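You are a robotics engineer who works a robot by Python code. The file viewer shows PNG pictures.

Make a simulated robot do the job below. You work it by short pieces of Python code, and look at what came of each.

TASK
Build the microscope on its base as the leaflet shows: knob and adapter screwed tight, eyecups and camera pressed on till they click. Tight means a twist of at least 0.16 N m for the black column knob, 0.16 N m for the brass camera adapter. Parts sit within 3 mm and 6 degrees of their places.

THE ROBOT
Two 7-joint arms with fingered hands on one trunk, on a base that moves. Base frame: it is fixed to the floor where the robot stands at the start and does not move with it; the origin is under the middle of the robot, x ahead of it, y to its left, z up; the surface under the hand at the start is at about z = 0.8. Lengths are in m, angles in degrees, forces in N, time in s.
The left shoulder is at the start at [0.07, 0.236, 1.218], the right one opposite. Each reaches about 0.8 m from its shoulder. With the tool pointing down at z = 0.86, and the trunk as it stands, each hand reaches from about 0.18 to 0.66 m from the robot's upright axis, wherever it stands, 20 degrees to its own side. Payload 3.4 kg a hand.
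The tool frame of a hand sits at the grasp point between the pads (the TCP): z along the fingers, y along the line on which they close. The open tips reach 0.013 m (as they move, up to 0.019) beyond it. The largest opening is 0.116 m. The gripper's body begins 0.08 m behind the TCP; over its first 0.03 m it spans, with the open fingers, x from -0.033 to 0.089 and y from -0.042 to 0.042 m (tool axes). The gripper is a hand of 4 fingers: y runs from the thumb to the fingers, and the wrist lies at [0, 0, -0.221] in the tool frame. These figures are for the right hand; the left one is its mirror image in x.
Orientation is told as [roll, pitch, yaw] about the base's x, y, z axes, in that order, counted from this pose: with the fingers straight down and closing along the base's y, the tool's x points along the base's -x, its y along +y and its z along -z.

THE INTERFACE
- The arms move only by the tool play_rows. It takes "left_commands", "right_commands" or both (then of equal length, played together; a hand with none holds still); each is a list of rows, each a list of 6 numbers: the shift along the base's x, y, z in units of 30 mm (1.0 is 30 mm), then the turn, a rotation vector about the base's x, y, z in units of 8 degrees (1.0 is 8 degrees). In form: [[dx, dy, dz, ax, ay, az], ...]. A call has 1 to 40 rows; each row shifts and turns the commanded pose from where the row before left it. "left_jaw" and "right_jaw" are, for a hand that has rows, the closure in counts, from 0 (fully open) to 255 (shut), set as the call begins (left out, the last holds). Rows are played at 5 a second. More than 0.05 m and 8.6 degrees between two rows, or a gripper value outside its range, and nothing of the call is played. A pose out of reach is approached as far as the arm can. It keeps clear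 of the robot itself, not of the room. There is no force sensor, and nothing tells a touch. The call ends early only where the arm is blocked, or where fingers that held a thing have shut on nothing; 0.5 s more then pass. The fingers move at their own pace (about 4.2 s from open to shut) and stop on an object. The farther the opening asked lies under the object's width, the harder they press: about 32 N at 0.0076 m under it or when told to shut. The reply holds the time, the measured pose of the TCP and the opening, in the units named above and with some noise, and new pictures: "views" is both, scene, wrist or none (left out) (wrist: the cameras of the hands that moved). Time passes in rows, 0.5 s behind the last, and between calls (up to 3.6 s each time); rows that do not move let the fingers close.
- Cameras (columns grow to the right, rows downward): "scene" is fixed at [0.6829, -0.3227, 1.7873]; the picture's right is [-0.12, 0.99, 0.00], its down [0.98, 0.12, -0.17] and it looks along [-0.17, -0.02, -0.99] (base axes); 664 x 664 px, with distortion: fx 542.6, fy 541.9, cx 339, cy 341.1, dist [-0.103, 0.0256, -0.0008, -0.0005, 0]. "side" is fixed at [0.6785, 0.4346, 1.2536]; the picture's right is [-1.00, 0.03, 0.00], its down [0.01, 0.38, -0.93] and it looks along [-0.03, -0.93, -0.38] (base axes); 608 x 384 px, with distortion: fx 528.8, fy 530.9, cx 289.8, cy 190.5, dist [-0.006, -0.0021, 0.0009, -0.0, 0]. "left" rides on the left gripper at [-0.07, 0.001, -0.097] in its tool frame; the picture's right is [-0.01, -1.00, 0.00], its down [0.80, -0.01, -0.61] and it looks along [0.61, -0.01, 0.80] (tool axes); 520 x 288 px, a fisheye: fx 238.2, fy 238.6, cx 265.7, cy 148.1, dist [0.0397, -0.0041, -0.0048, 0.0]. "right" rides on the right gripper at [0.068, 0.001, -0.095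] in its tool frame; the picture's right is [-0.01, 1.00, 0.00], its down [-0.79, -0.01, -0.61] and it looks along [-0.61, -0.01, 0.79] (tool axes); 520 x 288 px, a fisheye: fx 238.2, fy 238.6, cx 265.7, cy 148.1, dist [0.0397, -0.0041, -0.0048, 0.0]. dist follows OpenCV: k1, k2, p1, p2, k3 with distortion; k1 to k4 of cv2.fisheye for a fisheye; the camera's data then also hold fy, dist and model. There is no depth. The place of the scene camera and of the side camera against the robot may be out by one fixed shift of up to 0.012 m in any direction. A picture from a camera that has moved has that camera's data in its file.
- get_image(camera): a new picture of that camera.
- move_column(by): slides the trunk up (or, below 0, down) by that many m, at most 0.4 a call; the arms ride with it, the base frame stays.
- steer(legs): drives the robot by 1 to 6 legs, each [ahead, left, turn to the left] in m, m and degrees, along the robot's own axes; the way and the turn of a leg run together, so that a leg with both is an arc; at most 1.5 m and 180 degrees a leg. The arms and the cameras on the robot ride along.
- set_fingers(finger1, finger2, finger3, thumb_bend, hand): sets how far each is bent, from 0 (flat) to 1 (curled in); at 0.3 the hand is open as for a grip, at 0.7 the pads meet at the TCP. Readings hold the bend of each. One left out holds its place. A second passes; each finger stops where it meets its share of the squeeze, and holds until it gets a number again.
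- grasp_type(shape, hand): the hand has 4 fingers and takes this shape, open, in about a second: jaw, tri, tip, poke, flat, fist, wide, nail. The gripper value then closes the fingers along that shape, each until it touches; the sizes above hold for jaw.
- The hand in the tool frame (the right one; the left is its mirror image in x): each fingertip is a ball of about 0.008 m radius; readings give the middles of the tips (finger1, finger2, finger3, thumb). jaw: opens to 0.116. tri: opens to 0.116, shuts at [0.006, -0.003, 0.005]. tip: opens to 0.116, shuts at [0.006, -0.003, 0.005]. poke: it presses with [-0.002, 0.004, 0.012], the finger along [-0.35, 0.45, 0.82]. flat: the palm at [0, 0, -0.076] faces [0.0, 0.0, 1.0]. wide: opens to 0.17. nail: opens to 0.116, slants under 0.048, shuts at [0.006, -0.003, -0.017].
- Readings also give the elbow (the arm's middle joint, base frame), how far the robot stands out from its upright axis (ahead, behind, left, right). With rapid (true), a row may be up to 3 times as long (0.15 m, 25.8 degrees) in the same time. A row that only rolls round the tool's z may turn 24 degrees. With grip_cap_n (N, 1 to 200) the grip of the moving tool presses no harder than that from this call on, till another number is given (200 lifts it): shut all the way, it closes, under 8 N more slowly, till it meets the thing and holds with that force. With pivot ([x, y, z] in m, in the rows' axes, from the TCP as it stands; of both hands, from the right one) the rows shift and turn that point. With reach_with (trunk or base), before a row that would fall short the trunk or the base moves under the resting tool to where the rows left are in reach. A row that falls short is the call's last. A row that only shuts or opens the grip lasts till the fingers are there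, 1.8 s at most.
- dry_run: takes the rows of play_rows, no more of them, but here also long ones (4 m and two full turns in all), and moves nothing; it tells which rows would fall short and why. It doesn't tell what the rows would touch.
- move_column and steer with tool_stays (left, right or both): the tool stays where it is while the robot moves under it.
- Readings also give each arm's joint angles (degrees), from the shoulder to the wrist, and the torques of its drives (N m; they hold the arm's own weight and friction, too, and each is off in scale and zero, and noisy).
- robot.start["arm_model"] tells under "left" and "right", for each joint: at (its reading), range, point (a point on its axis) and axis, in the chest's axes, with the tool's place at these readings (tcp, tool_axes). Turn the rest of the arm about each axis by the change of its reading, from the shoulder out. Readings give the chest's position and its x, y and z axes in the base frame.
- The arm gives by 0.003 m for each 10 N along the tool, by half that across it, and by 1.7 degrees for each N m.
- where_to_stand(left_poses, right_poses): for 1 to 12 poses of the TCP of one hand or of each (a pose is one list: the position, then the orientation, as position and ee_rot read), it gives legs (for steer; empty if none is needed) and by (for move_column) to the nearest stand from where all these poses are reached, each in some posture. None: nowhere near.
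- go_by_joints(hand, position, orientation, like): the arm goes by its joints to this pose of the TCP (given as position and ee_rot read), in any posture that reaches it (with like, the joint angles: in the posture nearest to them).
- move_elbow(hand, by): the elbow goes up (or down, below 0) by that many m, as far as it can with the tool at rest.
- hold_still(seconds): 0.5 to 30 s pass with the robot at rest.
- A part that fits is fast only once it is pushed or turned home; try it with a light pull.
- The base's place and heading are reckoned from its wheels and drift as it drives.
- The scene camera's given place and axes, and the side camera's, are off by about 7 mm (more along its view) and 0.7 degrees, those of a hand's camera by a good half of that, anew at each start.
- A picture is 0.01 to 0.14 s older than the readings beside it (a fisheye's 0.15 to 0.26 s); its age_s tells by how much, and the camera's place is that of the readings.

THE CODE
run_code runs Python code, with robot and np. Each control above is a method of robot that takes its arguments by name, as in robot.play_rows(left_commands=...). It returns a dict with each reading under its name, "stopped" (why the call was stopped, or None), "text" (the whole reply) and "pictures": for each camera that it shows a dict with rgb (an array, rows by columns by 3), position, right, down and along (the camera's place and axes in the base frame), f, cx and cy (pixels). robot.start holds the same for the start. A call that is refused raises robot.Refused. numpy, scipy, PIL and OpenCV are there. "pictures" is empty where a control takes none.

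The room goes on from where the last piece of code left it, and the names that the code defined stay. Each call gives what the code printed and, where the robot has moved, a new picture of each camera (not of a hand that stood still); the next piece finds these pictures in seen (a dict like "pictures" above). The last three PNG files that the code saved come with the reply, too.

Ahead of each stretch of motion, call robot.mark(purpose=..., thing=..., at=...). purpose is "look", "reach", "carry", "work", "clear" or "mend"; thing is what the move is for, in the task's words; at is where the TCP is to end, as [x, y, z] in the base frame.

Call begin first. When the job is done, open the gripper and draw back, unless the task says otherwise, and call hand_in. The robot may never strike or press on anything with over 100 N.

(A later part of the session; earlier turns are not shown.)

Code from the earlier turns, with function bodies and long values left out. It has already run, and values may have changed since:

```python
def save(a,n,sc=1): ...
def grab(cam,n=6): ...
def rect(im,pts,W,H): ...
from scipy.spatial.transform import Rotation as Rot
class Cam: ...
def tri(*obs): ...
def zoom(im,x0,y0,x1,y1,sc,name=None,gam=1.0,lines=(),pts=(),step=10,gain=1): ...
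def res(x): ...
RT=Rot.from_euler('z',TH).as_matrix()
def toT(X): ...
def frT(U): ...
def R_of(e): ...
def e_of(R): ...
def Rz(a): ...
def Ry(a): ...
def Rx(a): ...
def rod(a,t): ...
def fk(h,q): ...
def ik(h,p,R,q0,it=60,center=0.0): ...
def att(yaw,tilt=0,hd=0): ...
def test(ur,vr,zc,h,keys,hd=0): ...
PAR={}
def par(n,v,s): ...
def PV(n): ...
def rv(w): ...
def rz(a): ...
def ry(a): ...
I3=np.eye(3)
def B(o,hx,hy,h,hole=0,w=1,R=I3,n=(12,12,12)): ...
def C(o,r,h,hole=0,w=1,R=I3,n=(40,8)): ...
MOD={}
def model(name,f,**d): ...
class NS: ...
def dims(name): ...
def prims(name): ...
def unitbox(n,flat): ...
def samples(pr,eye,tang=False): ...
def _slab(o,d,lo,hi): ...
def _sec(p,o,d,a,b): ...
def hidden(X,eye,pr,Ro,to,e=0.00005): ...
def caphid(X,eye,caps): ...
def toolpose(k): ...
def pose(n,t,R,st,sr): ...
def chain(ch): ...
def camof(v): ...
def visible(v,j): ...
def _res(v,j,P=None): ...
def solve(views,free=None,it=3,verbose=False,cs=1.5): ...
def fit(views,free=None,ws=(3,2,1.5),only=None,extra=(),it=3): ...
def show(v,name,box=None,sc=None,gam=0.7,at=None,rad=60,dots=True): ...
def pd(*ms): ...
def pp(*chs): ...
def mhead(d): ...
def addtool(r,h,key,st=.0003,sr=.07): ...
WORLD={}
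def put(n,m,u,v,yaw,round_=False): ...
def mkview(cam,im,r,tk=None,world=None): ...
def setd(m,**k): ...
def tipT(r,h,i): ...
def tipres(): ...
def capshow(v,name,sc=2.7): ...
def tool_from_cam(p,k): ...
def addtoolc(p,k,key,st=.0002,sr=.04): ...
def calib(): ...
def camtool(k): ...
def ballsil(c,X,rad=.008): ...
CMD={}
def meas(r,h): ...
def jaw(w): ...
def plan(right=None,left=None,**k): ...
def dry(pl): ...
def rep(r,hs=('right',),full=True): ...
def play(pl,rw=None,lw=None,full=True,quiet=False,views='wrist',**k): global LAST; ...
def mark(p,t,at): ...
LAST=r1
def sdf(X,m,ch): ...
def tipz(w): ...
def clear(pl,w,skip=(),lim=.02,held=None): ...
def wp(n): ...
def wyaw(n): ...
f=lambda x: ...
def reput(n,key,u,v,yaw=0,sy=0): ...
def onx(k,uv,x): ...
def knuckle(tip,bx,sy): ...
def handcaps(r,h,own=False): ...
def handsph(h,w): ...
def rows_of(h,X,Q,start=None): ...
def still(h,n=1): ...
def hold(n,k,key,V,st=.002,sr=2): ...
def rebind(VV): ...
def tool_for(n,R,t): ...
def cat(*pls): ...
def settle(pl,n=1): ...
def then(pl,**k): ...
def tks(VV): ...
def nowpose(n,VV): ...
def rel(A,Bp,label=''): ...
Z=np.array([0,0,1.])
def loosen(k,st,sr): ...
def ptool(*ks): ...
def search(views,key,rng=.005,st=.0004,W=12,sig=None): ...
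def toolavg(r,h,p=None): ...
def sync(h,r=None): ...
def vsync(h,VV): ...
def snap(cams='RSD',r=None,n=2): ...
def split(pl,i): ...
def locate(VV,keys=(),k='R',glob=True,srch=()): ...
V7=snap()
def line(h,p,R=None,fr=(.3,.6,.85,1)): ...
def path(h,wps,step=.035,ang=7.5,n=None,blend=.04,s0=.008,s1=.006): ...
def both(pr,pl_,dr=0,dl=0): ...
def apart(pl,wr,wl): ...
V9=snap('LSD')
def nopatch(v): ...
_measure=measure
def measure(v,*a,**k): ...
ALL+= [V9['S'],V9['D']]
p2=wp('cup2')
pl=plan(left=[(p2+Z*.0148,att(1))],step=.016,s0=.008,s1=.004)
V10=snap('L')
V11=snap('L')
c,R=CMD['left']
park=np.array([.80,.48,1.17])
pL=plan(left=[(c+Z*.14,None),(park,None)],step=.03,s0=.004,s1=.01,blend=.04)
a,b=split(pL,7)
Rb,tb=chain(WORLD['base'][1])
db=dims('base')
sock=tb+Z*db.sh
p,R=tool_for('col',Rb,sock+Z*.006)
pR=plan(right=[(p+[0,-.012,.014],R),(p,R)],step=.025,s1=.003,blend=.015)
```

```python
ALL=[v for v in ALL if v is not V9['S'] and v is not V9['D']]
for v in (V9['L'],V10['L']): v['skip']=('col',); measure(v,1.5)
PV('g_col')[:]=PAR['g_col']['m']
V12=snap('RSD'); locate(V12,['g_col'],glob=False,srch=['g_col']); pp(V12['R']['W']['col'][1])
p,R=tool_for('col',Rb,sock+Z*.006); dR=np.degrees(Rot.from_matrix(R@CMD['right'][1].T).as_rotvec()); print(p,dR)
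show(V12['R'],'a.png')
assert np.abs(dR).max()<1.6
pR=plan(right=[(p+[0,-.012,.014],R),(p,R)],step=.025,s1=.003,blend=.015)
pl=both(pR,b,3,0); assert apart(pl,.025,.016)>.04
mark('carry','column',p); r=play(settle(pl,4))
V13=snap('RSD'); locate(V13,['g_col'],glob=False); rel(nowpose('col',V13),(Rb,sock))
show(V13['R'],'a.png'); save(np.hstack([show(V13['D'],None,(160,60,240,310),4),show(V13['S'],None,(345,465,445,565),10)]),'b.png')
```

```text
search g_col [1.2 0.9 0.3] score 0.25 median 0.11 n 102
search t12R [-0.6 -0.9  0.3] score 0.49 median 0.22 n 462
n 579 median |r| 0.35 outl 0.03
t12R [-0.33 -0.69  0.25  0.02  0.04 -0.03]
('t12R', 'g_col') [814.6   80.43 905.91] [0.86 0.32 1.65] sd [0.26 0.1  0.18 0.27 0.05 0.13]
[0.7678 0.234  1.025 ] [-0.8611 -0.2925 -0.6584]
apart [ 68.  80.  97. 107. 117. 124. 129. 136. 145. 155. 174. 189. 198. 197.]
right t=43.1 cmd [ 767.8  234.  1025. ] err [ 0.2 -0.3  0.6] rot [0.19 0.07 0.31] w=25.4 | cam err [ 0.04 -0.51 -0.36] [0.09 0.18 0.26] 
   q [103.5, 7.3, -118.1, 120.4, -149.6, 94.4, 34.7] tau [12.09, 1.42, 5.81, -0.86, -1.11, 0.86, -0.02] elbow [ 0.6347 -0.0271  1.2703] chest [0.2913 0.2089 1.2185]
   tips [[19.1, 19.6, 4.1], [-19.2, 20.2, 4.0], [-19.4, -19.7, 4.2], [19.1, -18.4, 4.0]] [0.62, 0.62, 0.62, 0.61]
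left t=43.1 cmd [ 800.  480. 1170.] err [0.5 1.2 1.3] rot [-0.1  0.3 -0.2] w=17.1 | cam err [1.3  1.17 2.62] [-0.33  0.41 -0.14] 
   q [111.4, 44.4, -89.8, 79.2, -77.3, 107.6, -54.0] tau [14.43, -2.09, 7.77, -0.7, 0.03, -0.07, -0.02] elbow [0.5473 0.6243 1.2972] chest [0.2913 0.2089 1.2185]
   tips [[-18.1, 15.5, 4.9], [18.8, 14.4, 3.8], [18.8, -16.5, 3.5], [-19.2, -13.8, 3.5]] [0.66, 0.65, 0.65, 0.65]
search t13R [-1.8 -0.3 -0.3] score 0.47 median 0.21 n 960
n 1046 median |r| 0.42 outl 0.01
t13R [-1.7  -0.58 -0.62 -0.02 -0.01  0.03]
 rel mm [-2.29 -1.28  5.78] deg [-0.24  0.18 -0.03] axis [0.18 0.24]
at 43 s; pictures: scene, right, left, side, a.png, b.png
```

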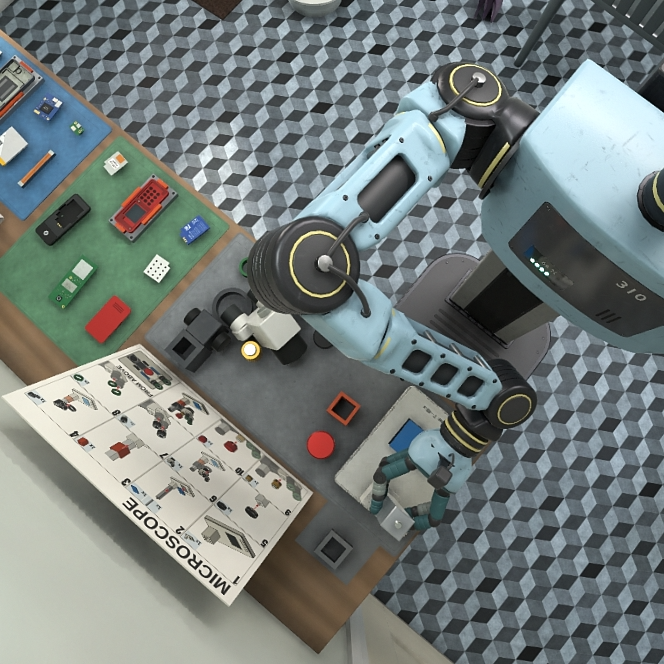

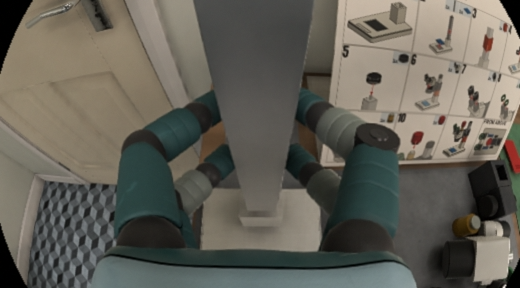

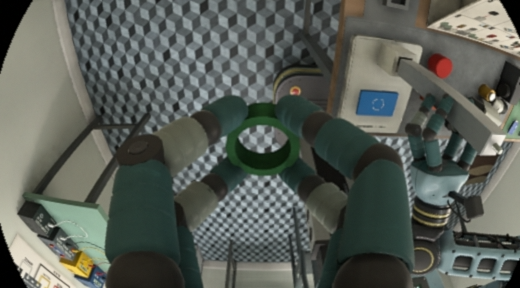

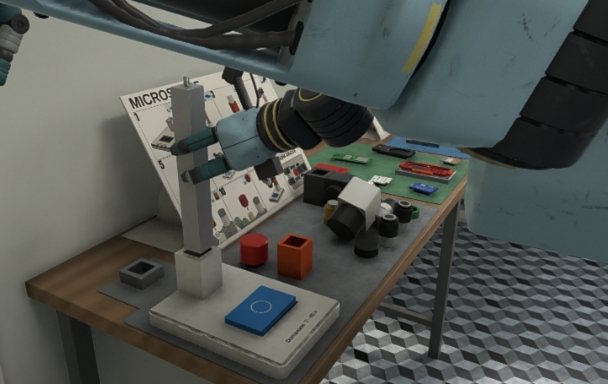

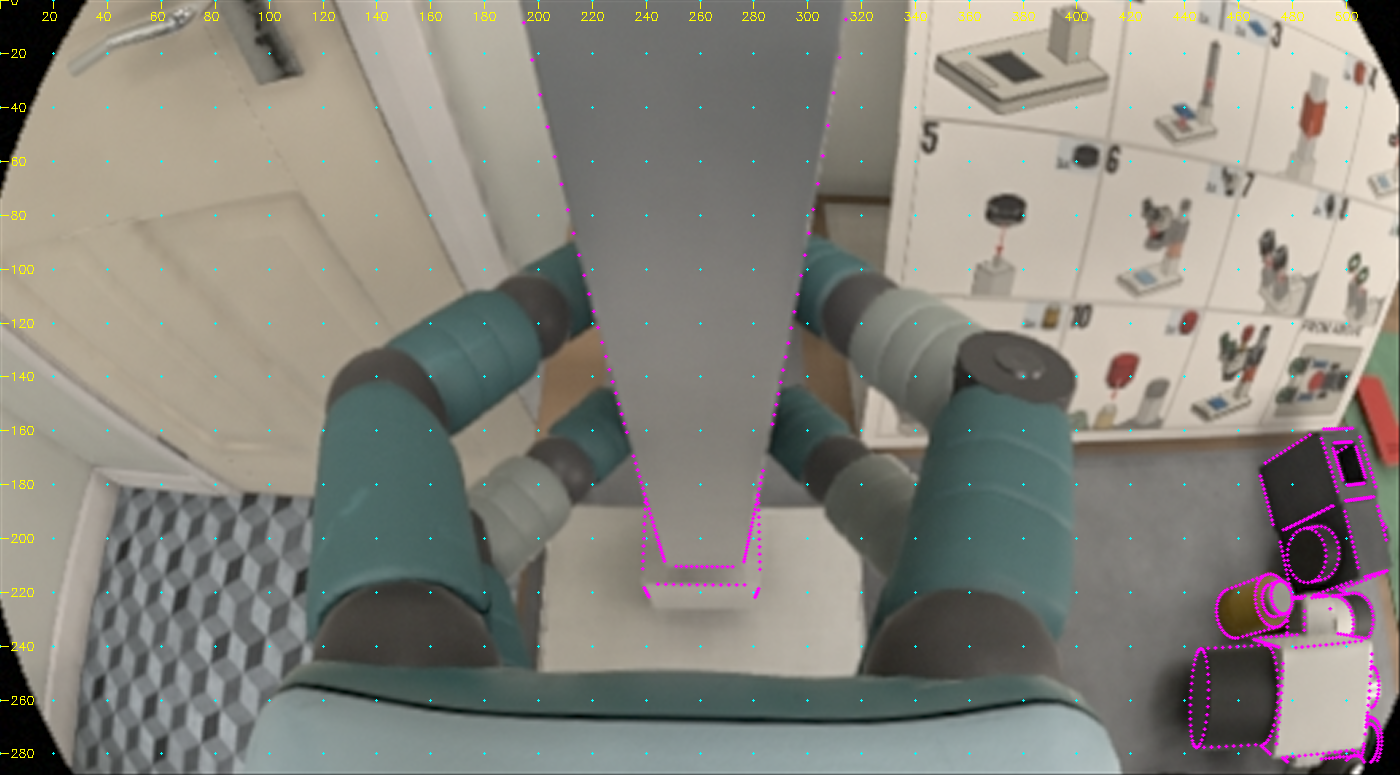

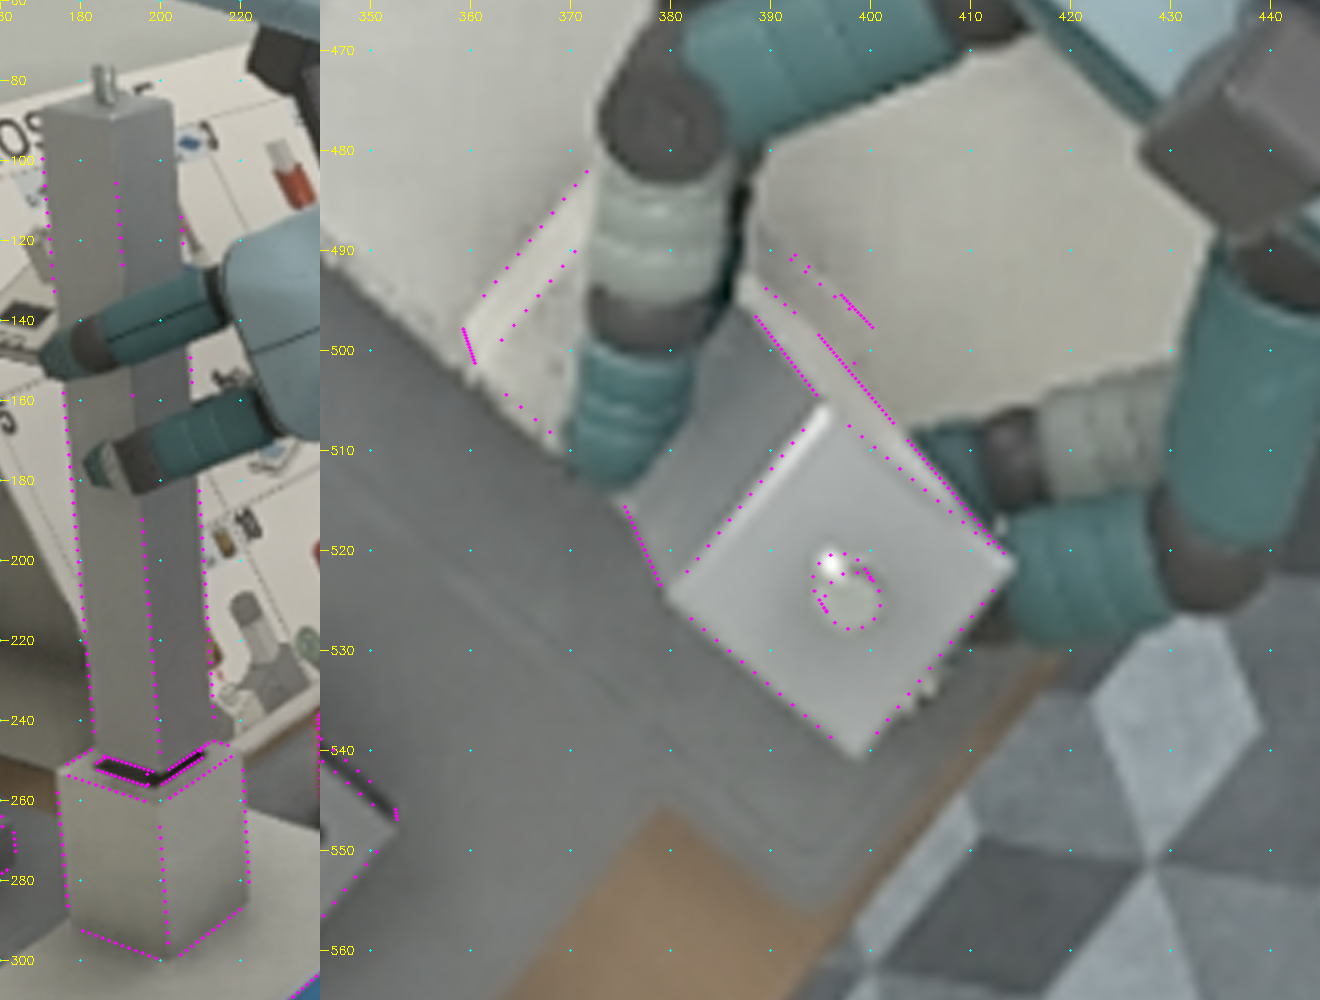

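```python
ALL+=list(V12.values())+list(V13.values()); solve(ALL,it=2)
Rb,tb=chain(WORLD['base'][1]); db=dims('base'); sock=tb+Z*db.sh; rel(nowpose('col',V13),(Rb,sock)); pd('col','base')
vsync('right',V13); p,R=tool_for('col',Rb,sock+Z*.002)
r=play(settle(line('right',p,R,(.6,1)),4),full=False)
V14=snap('RSD'); locate(V14,[],glob=False); rel(nowpose('col',V14),(Rb,sock))
save(np.hstack([show(V14['D'],None,at=sock,rad=30,sc=12),show(V14['R'],None,at=sock,rad=30,sc=12)]),'a.png')
```

```text
rel mm [-2.24 -1.14  5.75] deg [-0.19  0.15  0.08] axis [0.15 0.19]
col a=14.74(0.02) h=227.00(0.00) r=3.24(0.11) s=13.25(0.40)
base h=21.27(0.06) so=23.00(0.02) si=14.83(0.03) sh=84.20(0.08) px=-109.47(0.09) pa=28.86(0.04) pb=44.75(0.05)
vsync [-1.24 -1.06 -0.42] [0.13 0.15 0.34]
right t=45.0 cmd [ 768.5  233.7 1020.8] err [ 1.4 -0.7  0.5] rot [-0.13  0.07  0.05] w=25.4 | cam err [1.75 0.06 0.25] [-0.22  0.15  0.08] 
search t14R [-1.2  0.3 -0.3] score 0.50 median 0.22 n 939
n 1032 median |r| 0.35 outl 0.02
t14R [-1.06  0.19 -0.34  0.01  0.01 -0.01]
 rel mm [ 0.23 -0.49  2.03] deg [-0.16  0.12  0.06] axis [0.12 0.16]
at 45 s; pictures: scene, right, side, a.png
```

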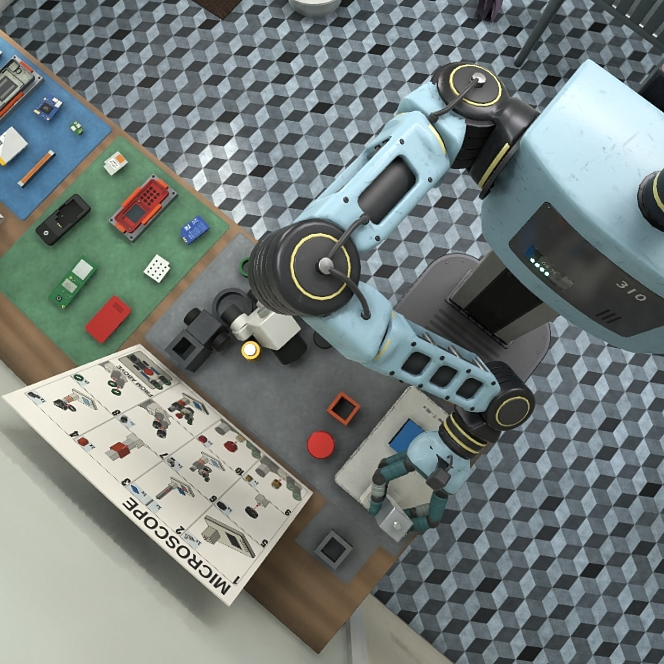

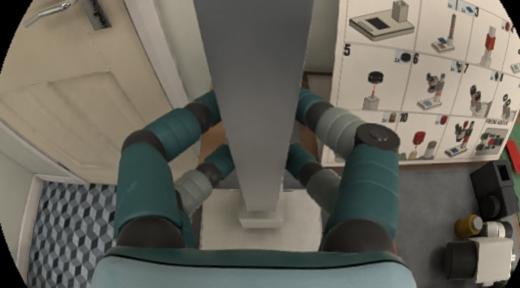

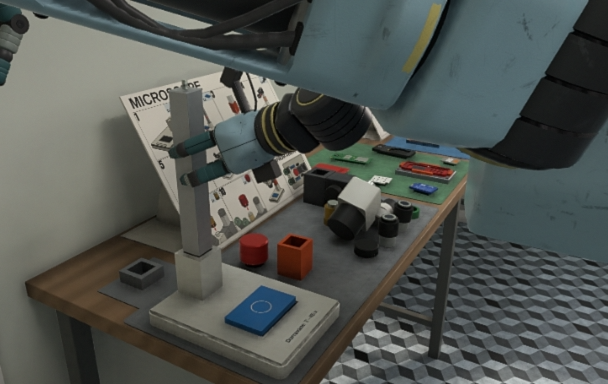

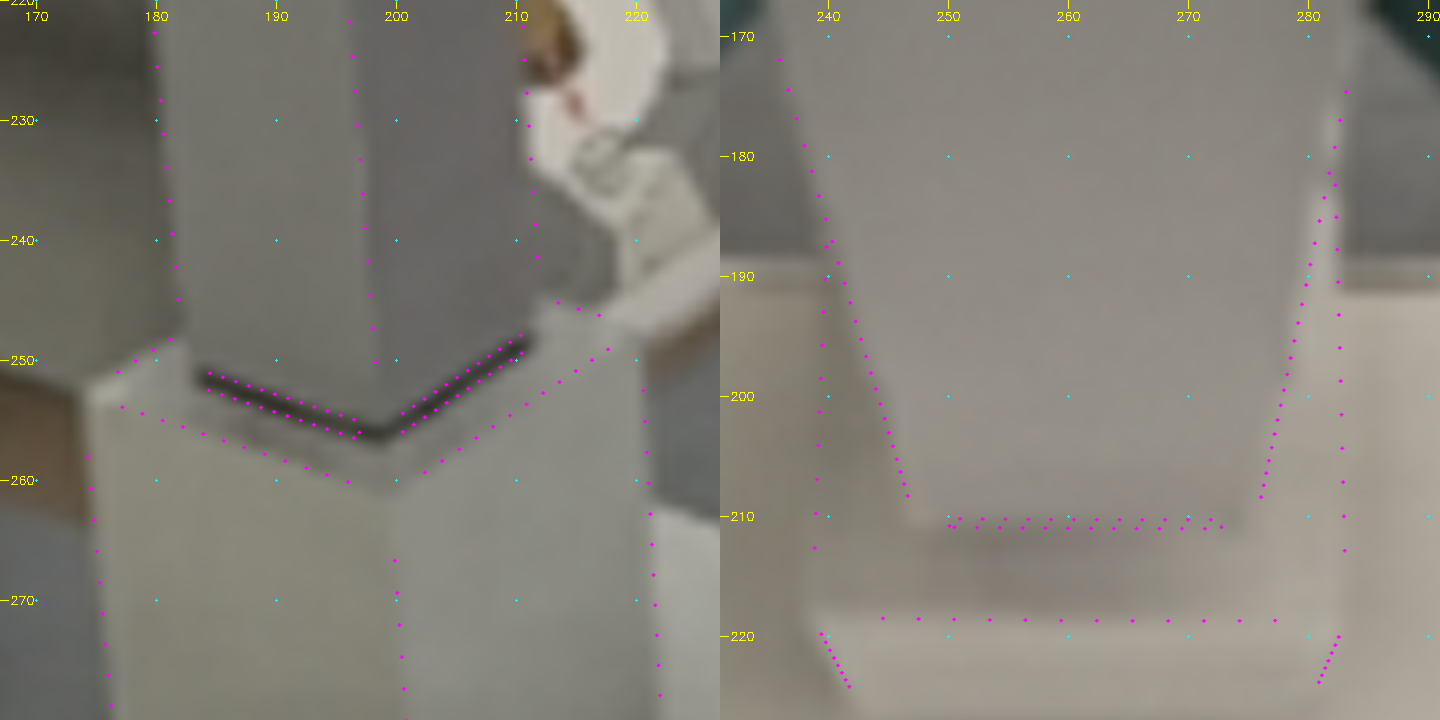

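```python
setd('col',h=(228,2)); ALL+=list(V14.values()); solve(ALL,it=3); pd('col','base')
Rb,tb=chain(WORLD['base'][1]); db=dims('base'); sock=tb+Z*db.sh; _,e=rel(nowpose('col',V14),(Rb,sock))
c,R=CMD['right']; c=c-[e[0],e[1],0]
r=play(settle({'right':(np.array([c-Z*z for z in (.0007,.002,.004,.006)]),np.array([R]*4))},4))
V15=snap('RSD'); locate(V15,[],glob=False); rel(nowpose('col',V15),(Rb,sock))
save(np.hstack([show(V15['D'],None,at=sock,rad=30,sc=12),show(V15['R'],None,at=sock,rad=30,sc=12)]),'a.png')
```

```text
col a=14.72(0.02) h=228.41(0.59) r=3.28(0.10) s=12.83(0.41)
base h=21.19(0.06) so=22.97(0.02) si=14.82(0.03) sh=84.09(0.07) px=-109.36(0.09) pa=28.84(0.04) pb=44.74(0.05)
 rel mm [ 0.27 -0.57  2.03] deg [-0.16  0.12  0.06] axis [0.12 0.16]
right t=47.2 cmd [ 768.2  234.3 1014.8] err [ 0.2 -0.8  2. ] rot [-0.04 -0.02  0.04] w=25.4 | cam err [ 0.89 -0.95  0.43] [-0.11  0.06  0.05] 
   q [102.4, 6.6, -119.2, 119.4, -150.8, 94.1, 35.4] tau [12.1, 1.24, 5.74, -1.04, -1.06, 0.81, -0.05] elbow [ 0.638  -0.026   1.2636] chest [0.2913 0.2092 1.2185]
   tips [[19.1, 19.6, 4.1], [-19.2, 20.2, 4.0], [-19.4, -19.7, 4.2], [19.1, -18.4, 4.0]] [0.62, 0.62, 0.62, 0.61]
search t15R [-0.3 -0.  -0.3] score 0.50 median 0.22 n 884
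n 983 median |r| 0.39 outl 0.01
t15R [-0.37  0.23 -1.15 -0.11  0.09  0.04]
 rel mm [-0.49 -0.36 -3.79] deg [-0.16  0.09  0.08] axis [0.09 0.16]
at 47 s; pictures: scene, right, side, a.png
```

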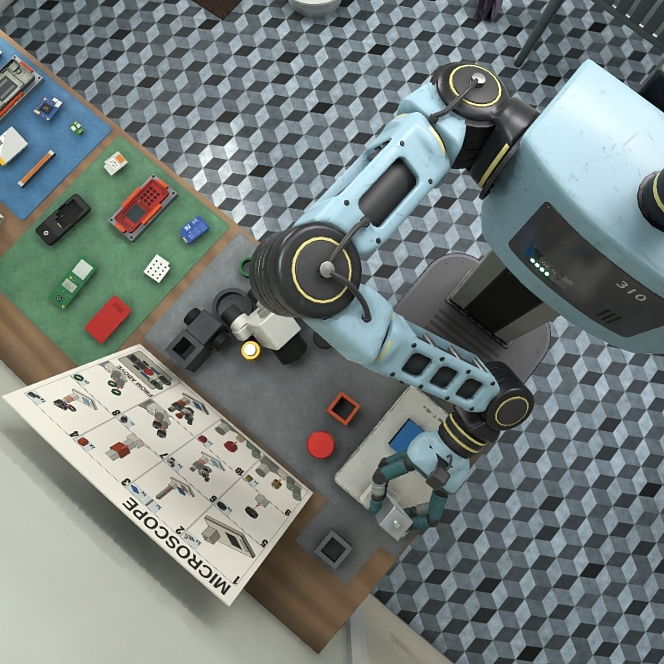

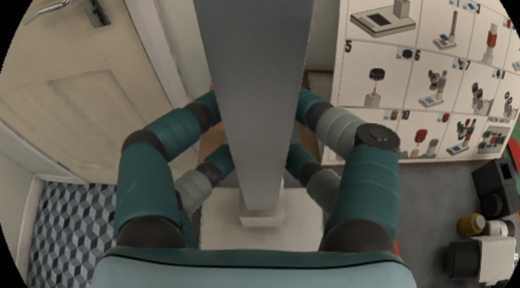

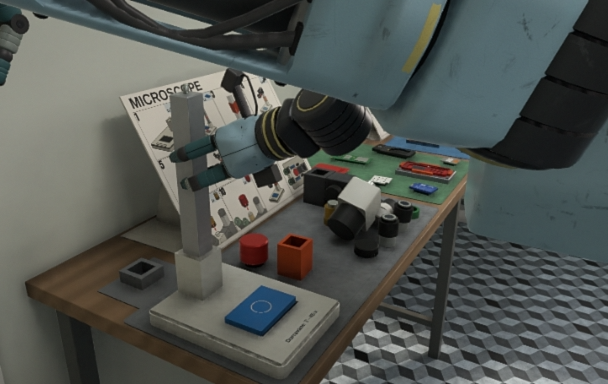

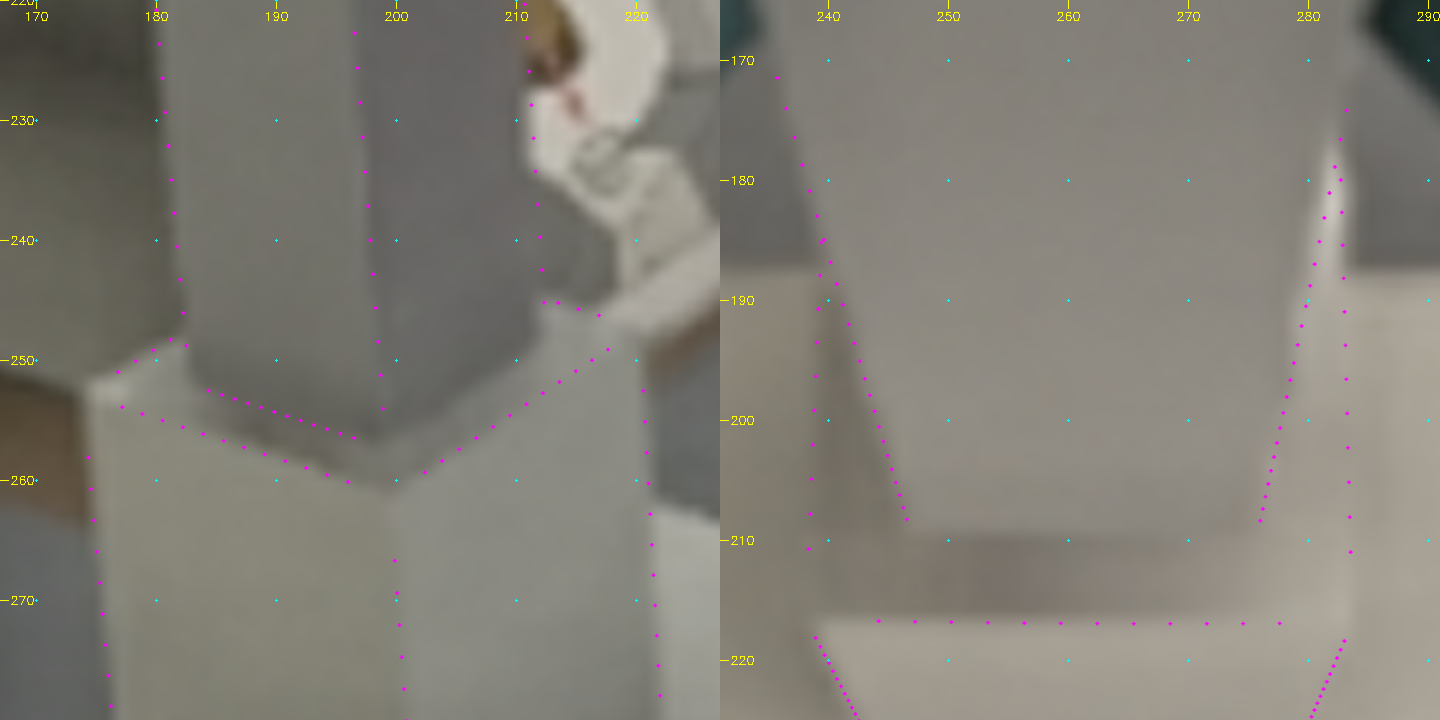

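```python
c,R=CMD['right']
r=play(settle(plan(right=[(c+[.0004,.0003,-.0595],R)],step=.009,s0=.004,s1=.002),3))
V16=snap('RSD'); locate(V16,[],glob=False); rel(nowpose('col',V16),(Rb,sock))
def force(r,r0_,h='right'):
    out=[]
    t,R,P,A=fk(h,r[h+'_joint angles']); J=np.cross(A,t-P); Rc=RT.T@np.array(r['chest axes']).T
    d=np.array(r[h+'_joint torques'])-np.array(r0_[h+'_joint torques']); w=1/np.array([.5,.5,.3,.3,.08,.08,.05])
    return np.round(Rc@np.linalg.lstsq(J*w[:,None],-d*w,rcond=None)[0],1)
print(force(r,V15['R']['r']))
save(np.hstack([show(V16['D'],None,(160,100,240,310),5),show(V16['S'],None,(345,460,450,565),10)]),'b.png')
```

```text
right t=50.7 cmd [768.6 234.6 955.3] err [ 0.5 -1.1  1.7] rot [-0.04  0.08  0.04] w=25.4 | cam err [ 1.02 -0.35  1.57] [-0.18 -0.08  0.05] 
   q [95.4, 3.0, -125.7, 113.3, -157.2, 92.9, 39.9] tau [9.34, 0.12, 3.79, -0.15, -0.11, 0.0, -0.01] elbow [ 0.6391 -0.0074  1.2252] chest [0.2897 0.2104 1.2191]
   tips [[19.1, 19.6, 4.1], [-19.2, 20.2, 4.0], [-19.4, -19.7, 4.2], [19.1, -18.4, 4.0]] [0.62, 0.62, 0.62, 0.61]
search t16R [-0.  -0.  -0.6] score 0.45 median 0.20 n 606
n 629 median |r| 0.48 outl 0.01
t16R [-0.17 -0.01 -1.18 -0.11  0.13  0.1 ]
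 rel mm [  0.28  -0.24 -62.89] deg [-0.2   0.12  0.14] axis [0.12 0.2 ]
[1.1 0.1 5.9]
at 51 s; pictures: scene, right, side, b.png
```

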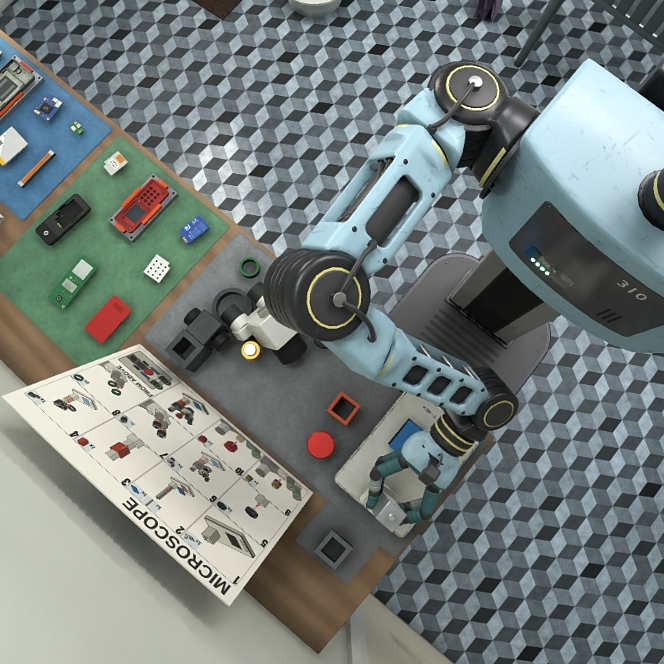

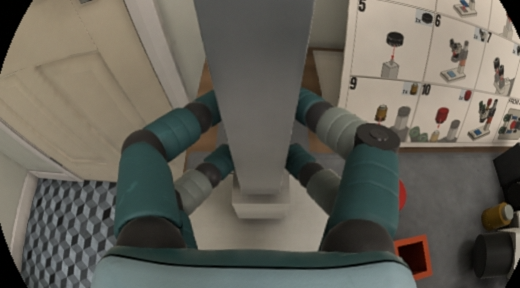

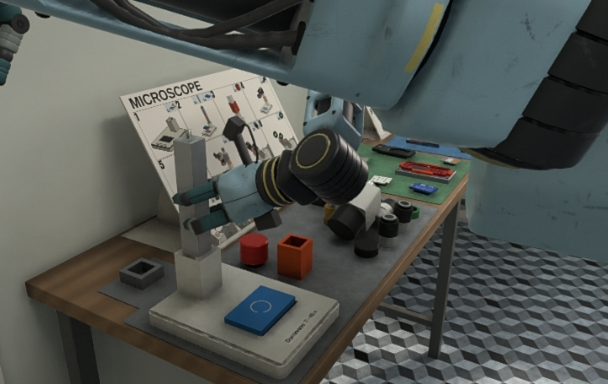

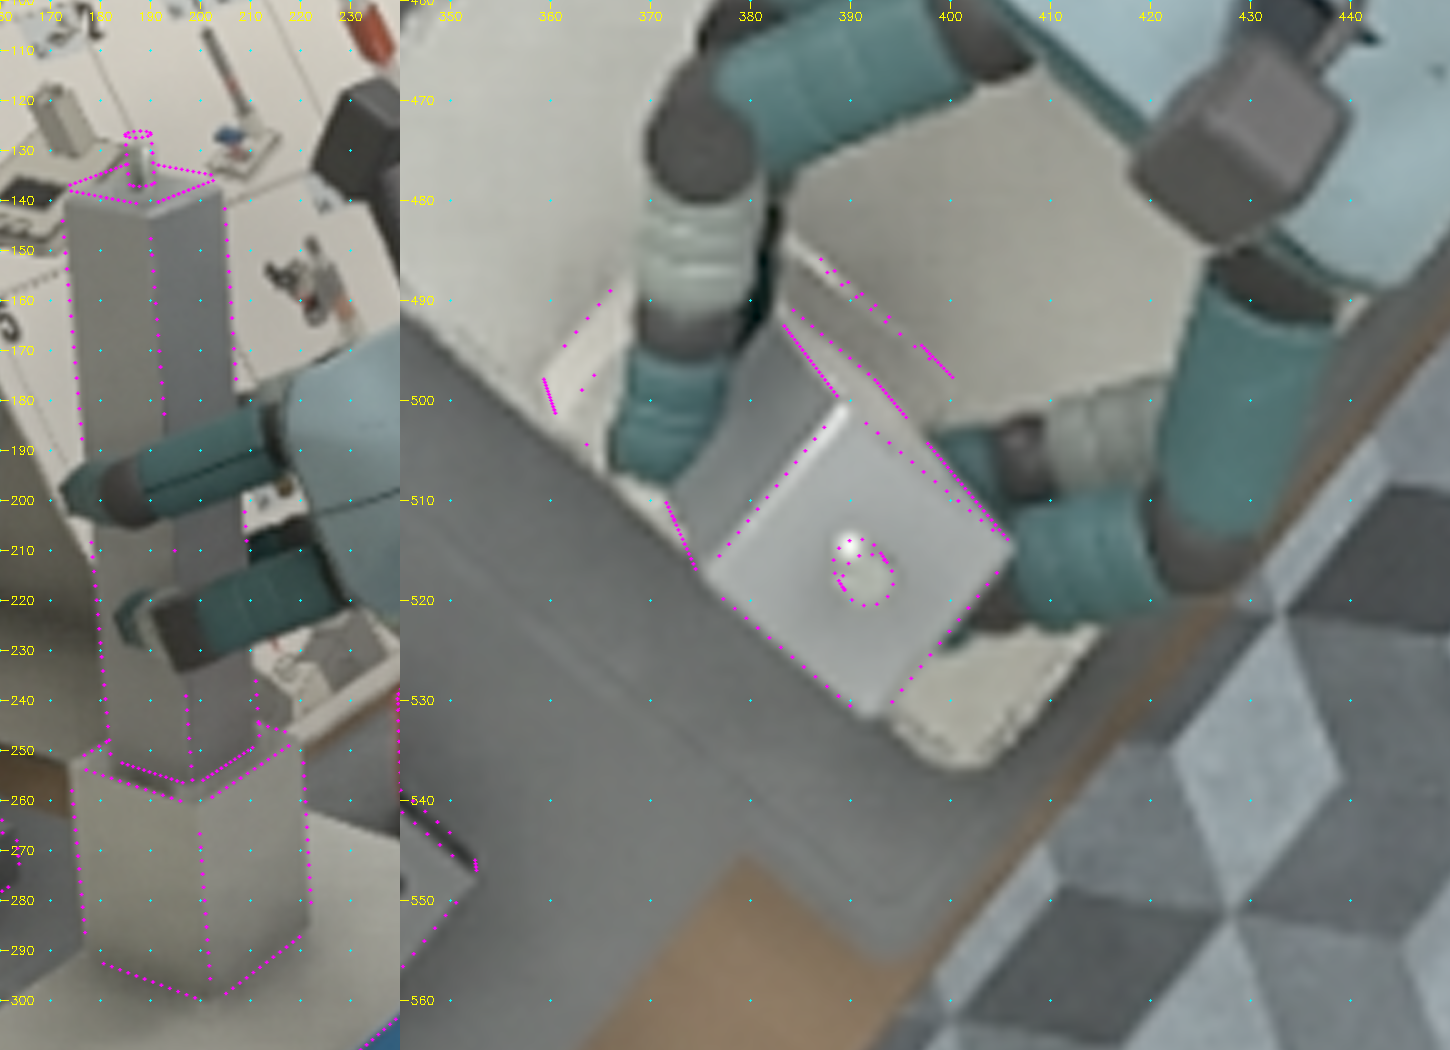

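```python
c,R=CMD['right']; mark('clear','column',c-R[:,2]*.05)
r=play(still('right',1),rw=.052)
pose('p_col2',[0,0,db.h],I3,[.0005,.0005,.002],[.4,.4,1]); WORLD['col']=('col',('tab','p_base','p_col2'))
Rp=att(181,42,1); lowball=np.array([-.019,0,.005]); top=wp('plate')+Z*dims('plate').h
pp1=top+Z*.008-Rp@lowball
pl=plan(right=[(c+[-.06,0,0],att(181,56,1)),(pp1+Z*.03,Rp),(pp1+Z*.004,Rp)],step=.022,ang=6,s1=.004,blend=.025); clear(pl,.052)
yk=wyaw('collar'); Rk=att(180+yk,65,yk); gk=wp('collar')+Z*.0315-Rk[:,2]*.005*[1,1,0]
pl2=then(pl,right=[(pp1+[0,-.02,.04],None),(gk+[-.02,0,.07],Rk),(gk,Rk)],step=.03); clear(pl2,.06); dry(pl2)
```

```text
right t=53.0 cmd [768.6 234.6 955.3] err [ 1.4 -0.5  0.9] rot [-0.08  0.07 -0.46] w=52.0 | cam err [ 1.15 -0.12 -0.12] [-0.15  0.02 -0.44] 
   q [95.0, 2.6, -125.6, 113.0, -157.0, 93.4, 40.0] tau [11.16, 0.41, 4.92, -0.1, -0.61, 0.55, 0.01] elbow [ 0.6367 -0.0077  1.2253] chest [0.2909 0.2107 1.2169]
   tips [[18.7, 33.6, 3.3], [-18.9, 34.1, 5.1], [-19.1, -33.7, 3.5], [19.0, -33.9, 5.0]] [0.52, 0.52, 0.52, 0.52]
right clear: ['base-tip 12.9mm@11.0', 'col-tip 8.8mm@2.2', 'plate-tip 4.0mm@11.0']
right clear: ['base-prox 7.9mm@23.0', 'col-tip 12.8mm@2.2', 'collar-tip 6.0mm@19.5', 'plate-tip 4.0mm@11.0', 'table-tip 4.2mm@23.0']
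23 rows right hand would fall short: row 18, 19, 20, 21, 23 (row 18: joint 3, 5 at its end (1 is at the shoulder); short by 0.015 m and 3.0 degrees; another posture of the arm reaches the last pose; with reach_with the robot looks for a place from which the rows are in reach)
right fingertips at the last pose, as now bent (base frame): [[0.623, -0.343, 0.851], [0.61, -0.337, 0.816], [0.642, -0.277, 0.816], [0.657, -0.285, 0.85]]
at 53 s; pictures: scene, right, side
```

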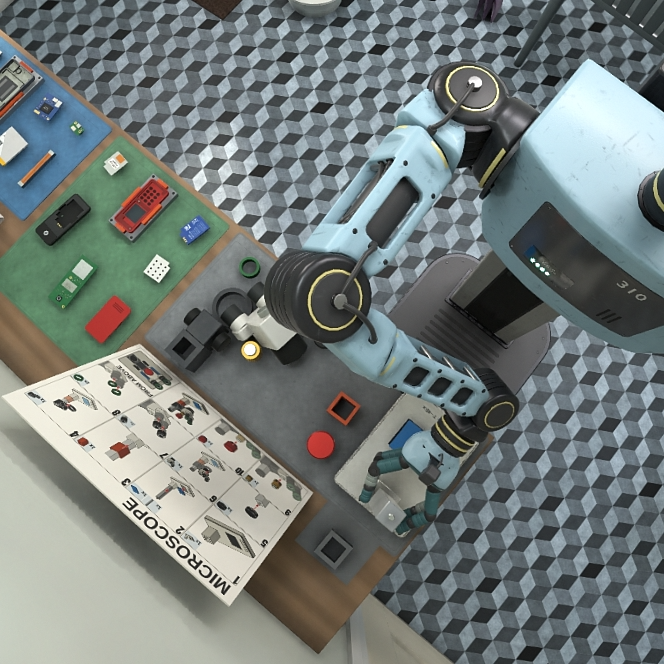

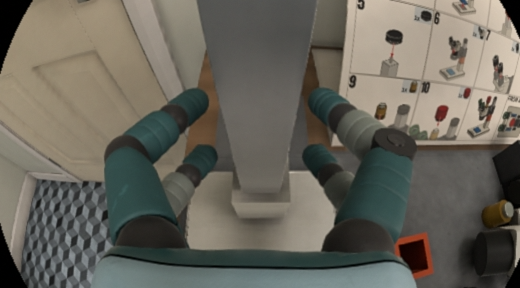

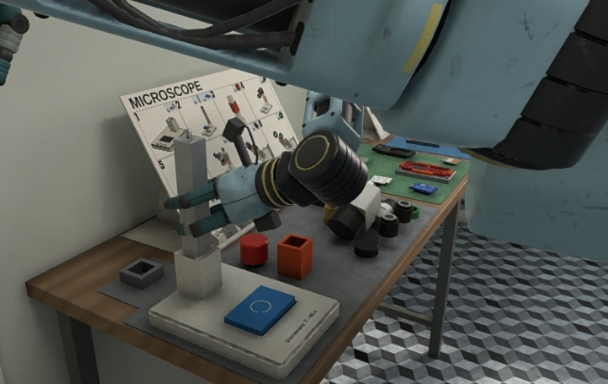

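```python
def ikT(p,R,q0,zc=None,h='right',center=30,chest=None):
    ch=toT(LAST['chest position']).copy() if chest is None else np.array(chest,float); Rc_=RT.T@np.array(LAST['chest axes']).T
    if zc: ch[2]=zc
    q,e,mg=ik(h,Rc_.T@(p-ch),Rc_.T@R,q0,60,center); return np.round(q),round(e,4),round(mg),np.round(Rc_@fk(h,q)[2][3]+ch,2)
for tl in (65,58,52):
    for zc in (1.218,1.12):
        print(tl,zc,ikT(gk,att(180+yk,tl,yk),[80,10,-125,113,-157,93,40],zc))
for tl in (56,52):
    Rk=att(180+yk,tl,yk); gk=wp('collar')+Z*.0315-Rk[:,2]*.009*[1,1,0]
    pl2=then(pl,right=[(pp1+[0,-.02,.04],None),(gk+[-.005,0,.07],Rk),(gk,Rk)],step=.03); dry(pl2)
    old=CMD['right']; CMD['right']=(sock+[-.0074,0,.19],att(181,tl,1)); clear(line('right',sock+[-.0074,0,.0315]),.04); CMD['right']=old
```

```text
65 1.218 (array([  94.,   -6., -147.,  125., -164.,   97.,   80.]), np.float64(0.1195), 0, array([0.64, 0.03, 1.21]))
65 1.12 (array([ 114.,   -5., -147.,  142., -163.,   95.,   81.]), np.float64(0.0956), 0, array([0.62, 0.03, 1.21]))
58 1.218 (array([  96.,    3., -147.,  127., -164.,   89.,   71.]), np.float64(0.0796), 0, array([ 0.64, -0.01,  1.22]))
58 1.12 (array([ 115.,    9., -147.,  143., -164.,   87.,   67.]), np.float64(0.0574), 0, array([ 0.62, -0.04,  1.21]))
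52 1.218 (array([  94.,   15., -147.,  128., -164.,   83.,   59.]), np.float64(0.0331), 0, array([ 0.64, -0.07,  1.21]))
52 1.12 (array([ 107.,   30., -145.,  144., -164.,   83.,   44.]), np.float64(0.0189), 0, array([ 0.61, -0.14,  1.17]))
23 rows right hand would fall short: row 19, 20, 21, 23 (row 19: joint 3, 5 at its end (1 is at the shoulder); short by 0.021 m and 2.0 degrees; another posture of the arm reaches the last pose; with reach_with the robot looks for a place from which the rows are in reach)
right fingertips at the last pose, as now bent (base frame): [[0.623, -0.343, 0.849], [0.604, -0.334, 0.817], [0.637, -0.274, 0.817], [0.656, -0.285, 0.848]]
right clear: ['base-tip 5.8mm@4.0', 'col-tip 5.1mm@0.2']
23 rows right hand would fall short: row 19, 20, 21, 23 (row 19: joint 3, 5 at its end (1 is at the shoulder); short by 0.012 m and 1.0 degrees; another posture of the arm reaches the last pose; with reach_with the robot looks for a place from which the rows are in reach)
right fingertips at the last pose, as now bent (base frame): [[0.624, -0.344, 0.848], [0.604, -0.334, 0.817], [0.637, -0.274, 0.818], [0.658, -0.286, 0.847]]
right clear: ['base-tip 6.3mm@4.0', 'col-tip 5.1mm@0.2']
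at 53 s; pictures: scene, side
```

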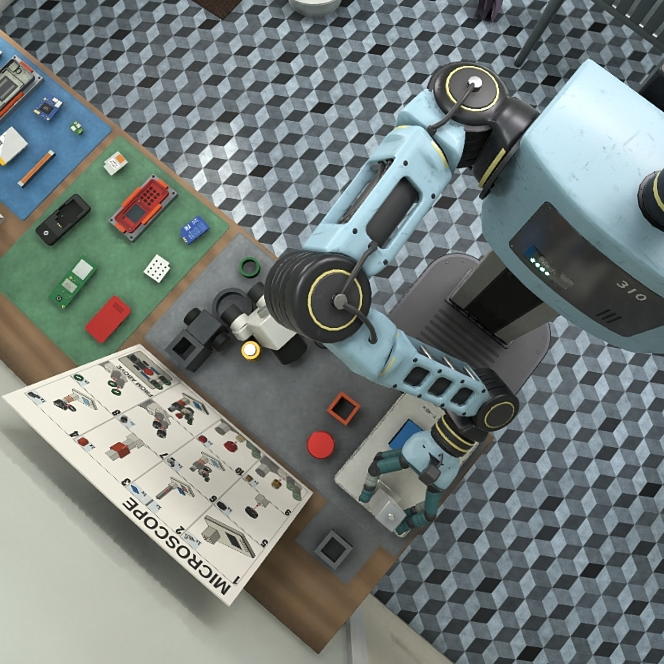

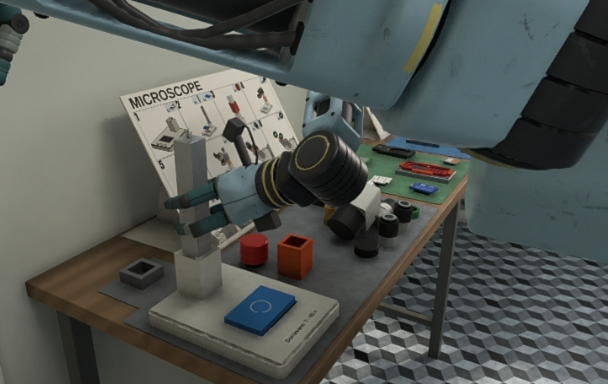

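```python
for tl in (50,54):
    hd_=yk+90; Rk=att(180+hd_,tl,hd_); fw=np.array([np.cos(np.radians(hd_)),np.sin(np.radians(hd_)),0]); gk=wp('collar')+Z*.034-fw*.007
    old=CMD['right']; CMD['right']=(gk+Z*.05,Rk); clear(line('right',gk),.056,lim=.025)
    CMD['right']=(sock+[0,-.007,.19],att(271,tl,91)); clear(line('right',sock+[0,-.007,.034]),.04); 
    S_,N_=handsph('right',.04); P=S_[:,:3]@CMD['right'][1].T+sock+[0,-.007,.034]; d=sdf(P,*WORLD['col'])-S_[:,3]; print({n:round(d[np.array(N_)==n].min()*1000,1) for n in set(N_)})
    S_,N_=handsph('right',.056); P=S_[:,:3]@Rk.T+gk; d=sdf(P,*WORLD['head'])-S_[:,3]; print({n:round(d[np.array(N_)==n].min()*1000,1) for n in set(N_)})
    CMD['right']=old
    print(ikT(gk,Rk,[40,50,-66,100,-80,80,-60]),ikT(sock+[0,0,.2],att(271,tl,91),[40,50,-66,100,-80,80,-60]),ikT(sock+[0,0,.03],att(271,tl,91),[40,50,-66,100,-80,80,-60]))
pl2=then(pl,right=[(pp1+[0,-.02,.05],None),(gk+[0,0,.09],Rk),(gk,Rk)],step=.03); clear(pl2,.056); dry(pl2)
```

```text
right clear: ['collar-tip 7.0mm@3.0', 'cam-tip 6.9mm@4.0', 'head-fin 12.5mm@4.0', 'table-tip 8.2mm@4.0']
right clear: ['base-tip 8.9mm@4.0', 'col-cam 3.3mm@3.8']
{'cam': np.float64(3.3), 'wrist': np.float64(106.9), 'neck': np.float64(64.5), 'palm': np.float64(35.4), 'mid': np.float64(9.7), 'prox': np.float64(20.1), 'fin': np.float64(82.1), 'tip': np.float64(5.2)}
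{'cam': np.float64(88.2), 'wrist': np.float64(20.9), 'neck': np.float64(22.1), 'palm': np.float64(24.2), 'mid': np.float64(49.7), 'prox': np.float64(28.1), 'fin': np.float64(12.5), 'tip': np.float64(79.0)}
(array([   9.,   43.,  -25.,   97.,  -88.,   72., -169.]), np.float64(0.0), 3, array([ 0.43, -0.2 ,  1.02])) (array([  64.,   36.,  -55.,   99.,  -80.,   70., -126.]), np.float64(0.0), 45, array([ 0.59, -0.16,  1.13])) (array([  46.,   33.,  -59.,   90.,  -87.,   58., -144.]), np.float64(0.0), 28, array([ 0.55, -0.15,  1.06]))
right clear: ['collar-tip 7.0mm@3.0', 'cam-tip 7.3mm@4.0', 'head-fin 6.9mm@4.0', 'table-tip 7.7mm@4.0']
right clear: ['base-tip 8.4mm@4.0', 'col-tip 5.1mm@0.2']
{'cam': np.float64(11.9), 'wrist': np.float64(116.1), 'neck': np.float64(70.5), 'palm': np.float64(40.3), 'mid': np.float64(9.7), 'prox': np.float64(21.9), 'fin': np.float64(83.8), 'tip': np.float64(5.1)}
{'cam': np.float64(80.2), 'wrist': np.float64(8.0), 'neck': np.float64(12.5), 'palm': np.float64(17.9), 'mid': np.float64(48.6), 'prox': np.float64(23.5), 'fin': np.float64(6.9), 'tip': np.float64(79.9)}
(array([   6.,   38.,  -19.,   94.,  -89.,   77., -172.]), np.float64(0.0023), 0, array([ 0.42, -0.18,  1.  ])) (array([  60.,   36.,  -52.,   99.,  -79.,   68., -129.]), np.float64(0.0), 43, array([ 0.58, -0.16,  1.12])) (array([  42.,   33.,  -55.,   89.,  -85.,   58., -148.]), np.float64(0.0), 24, array([ 0.54, -0.14,  1.05]))
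right clear: ['base-tip 12.9mm@11.0', 'col-tip 10.8mm@2.2', 'collar-tip 7.0mm@31.0', 'plate-tip 4.0mm@11.0', 'cam-tip 7.3mm@32.0', 'head-fin 6.9mm@32.0', 'table-tip 7.7mm@32.0']
32 rows right hand would fall short: row 18, 19, 20, 21, 22, 23, 24, 25, 26 (row 18: joint 5 at its end (1 is at the shoulder); short by 0.003 m and 2.0 degrees; another posture of the arm reaches the last pose; with reach_with the robot looks for a place from which the rows are in reach)
right fingertips at the last pose, as now bent (base frame): [[0.666, -0.321, 0.851], [0.656, -0.34, 0.82], [0.596, -0.307, 0.82], [0.608, -0.287, 0.85]]
at 53 s; pictures: scene, side
```

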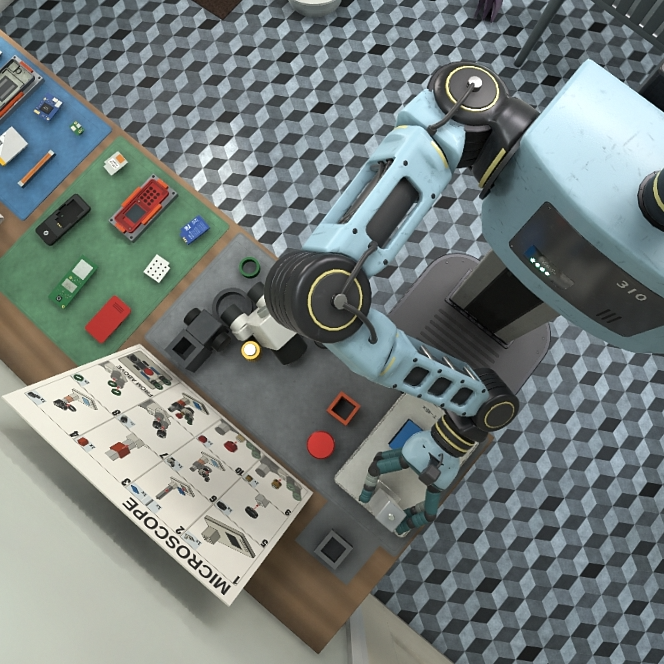

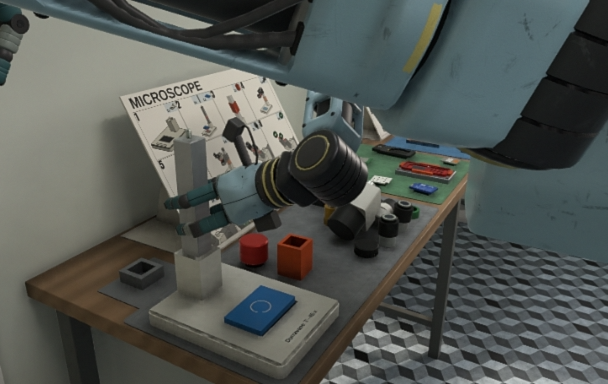

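```python
c,R=CMD['right']
Rp=att(215,42,35); pp1=top+Z*.008-Rp@lowball
pl=plan(right=[(c+[-.055,0,0],att(181,58,1)),(pp1+Z*.03,Rp),(pp1+Z*.004,Rp)],step=.022,ang=6.5,s1=.004,blend=.02); clear(pl,.052,lim=.03)
tl=52; Rk=att(180+hd_,tl,hd_); gk=wp('collar')+Z*.0345-fw*.009
pl2=then(pl,right=[(pp1+[0,-.02,.07],None),(gk+[0,0,.09],Rk),(gk,Rk)],step=.03); clear(pl2,.056); dry(pl2)
mark('mend','blue stage plate',pp1); r=play(settle(pl,3))
V17=snap('RSD'); locate(V17,['p_col2'],glob=True); pp(('p_col2',),('p_plate2',)); R,t=toolpose('t17R'); print([t+R@np.array(r['right_fingertips'][i])-top for i in (1,2)]); calib(); pd('base','col')
```

```text
right clear: ['base-tip 12.9mm@13.0', 'col-tip 8.8mm@2.2', 'plate-tip 4.0mm@13.0']
right clear: ['base-tip 12.9mm@13.0', 'col-tip 10.8mm@2.2', 'collar-tip 7.0mm@27.0', 'plate-tip 4.0mm@13.0', 'cam-tip 7.4mm@30.0', 'head-fin 9.0mm@30.0', 'table-tip 8.4mm@30.0']
30 rows right hand would fall short: row 22 (row 22: joint 3 at its end (1 is at the shoulder); short by 0.007 m and 3.0 degrees; another posture of the arm reaches the last pose; with reach_with the robot looks for a place from which the rows are in reach)
right fingertips at the last pose, as now bent (base frame): [[0.665, -0.322, 0.851], [0.655, -0.343, 0.82], [0.596, -0.31, 0.82], [0.607, -0.289, 0.85]]
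right t=56.9 cmd [673.4 239.4 861. ] err [ 2.  -0.8  0.8] rot [-0.01 -0.25  0.07] w=52.0 | cam err [ 1.85 -0.02 -0.1 ] [-0.03 -0.28 -0.13] 
   q [102.7, 5.7, -140.7, 124.6, -164.6, 56.7, 35.3] tau [9.91, 0.65, 3.84, 0.15, -0.33, 0.36, 0.01] elbow [ 0.635  -0.0281  1.2584] chest [0.2909 0.2106 1.2164]
   tips [[19.6, 34.2, 3.9], [-18.9, 34.1, 5.1], [-19.1, -33.7, 3.5], [19.0, -33.9, 5.0]] [0.52, 0.52, 0.52, 0.52]
search t17R [-2.1 -0.9 -0.3] score 0.49 median 0.14 n 360
n 669 median |r| 0.52 outl 0.02
n 35273 median |r| 0.31 outl 0.01
t17R [-1.79 -0.92 -0.44 -0.17 -0.11  0.07]
('p_col2',) [ 0.34  0.04 20.41] [-0.01  0.07 -0.9 ] sd [0.17 0.17 0.54 0.06 0.06 0.27]
('p_plate2',) [-107.56    2.55   21.5 ] [-0.    0.    0.85] sd [0.08 0.05 0.   0.   0.   0.06]
[array([ 0.0199, -0.0292,  0.0121]), array([-0.02  ,  0.0256,  0.0127])]
cS [-11.     2.57  -5.01   0.25   0.01   0.99] [0.37 0.38 0.59 0.02 0.02 0.05]
cD [-12.58 -11.51  -6.77   0.09   0.14   0.05] [0.64 0.61 0.32 0.01 0.01 0.05]
cR [  5.85   3.25 -11.25  -0.12  -0.36  -0.56] [0.23 0.27 0.26 0.04 0.04 0.04]
cL [-2.56 -2.15  1.36 -0.05  0.02 -0.22] [0.34 0.36 0.36 0.08 0.08 0.09]
drift0 [-4.82 -5.94  0.    0.    0.    0.56] [0.45 0.78 0.   0.   0.   0.05]
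base h=21.18(0.05) so=22.93(0.02) si=14.81(0.02) sh=84.01(0.07) px=-109.34(0.09) pa=28.81(0.03) pb=44.69(0.05)
col a=14.71(0.02) h=227.81(0.54) r=3.24(0.09) s=12.73(0.40)
at 57 s; pictures: scene, right, side
```

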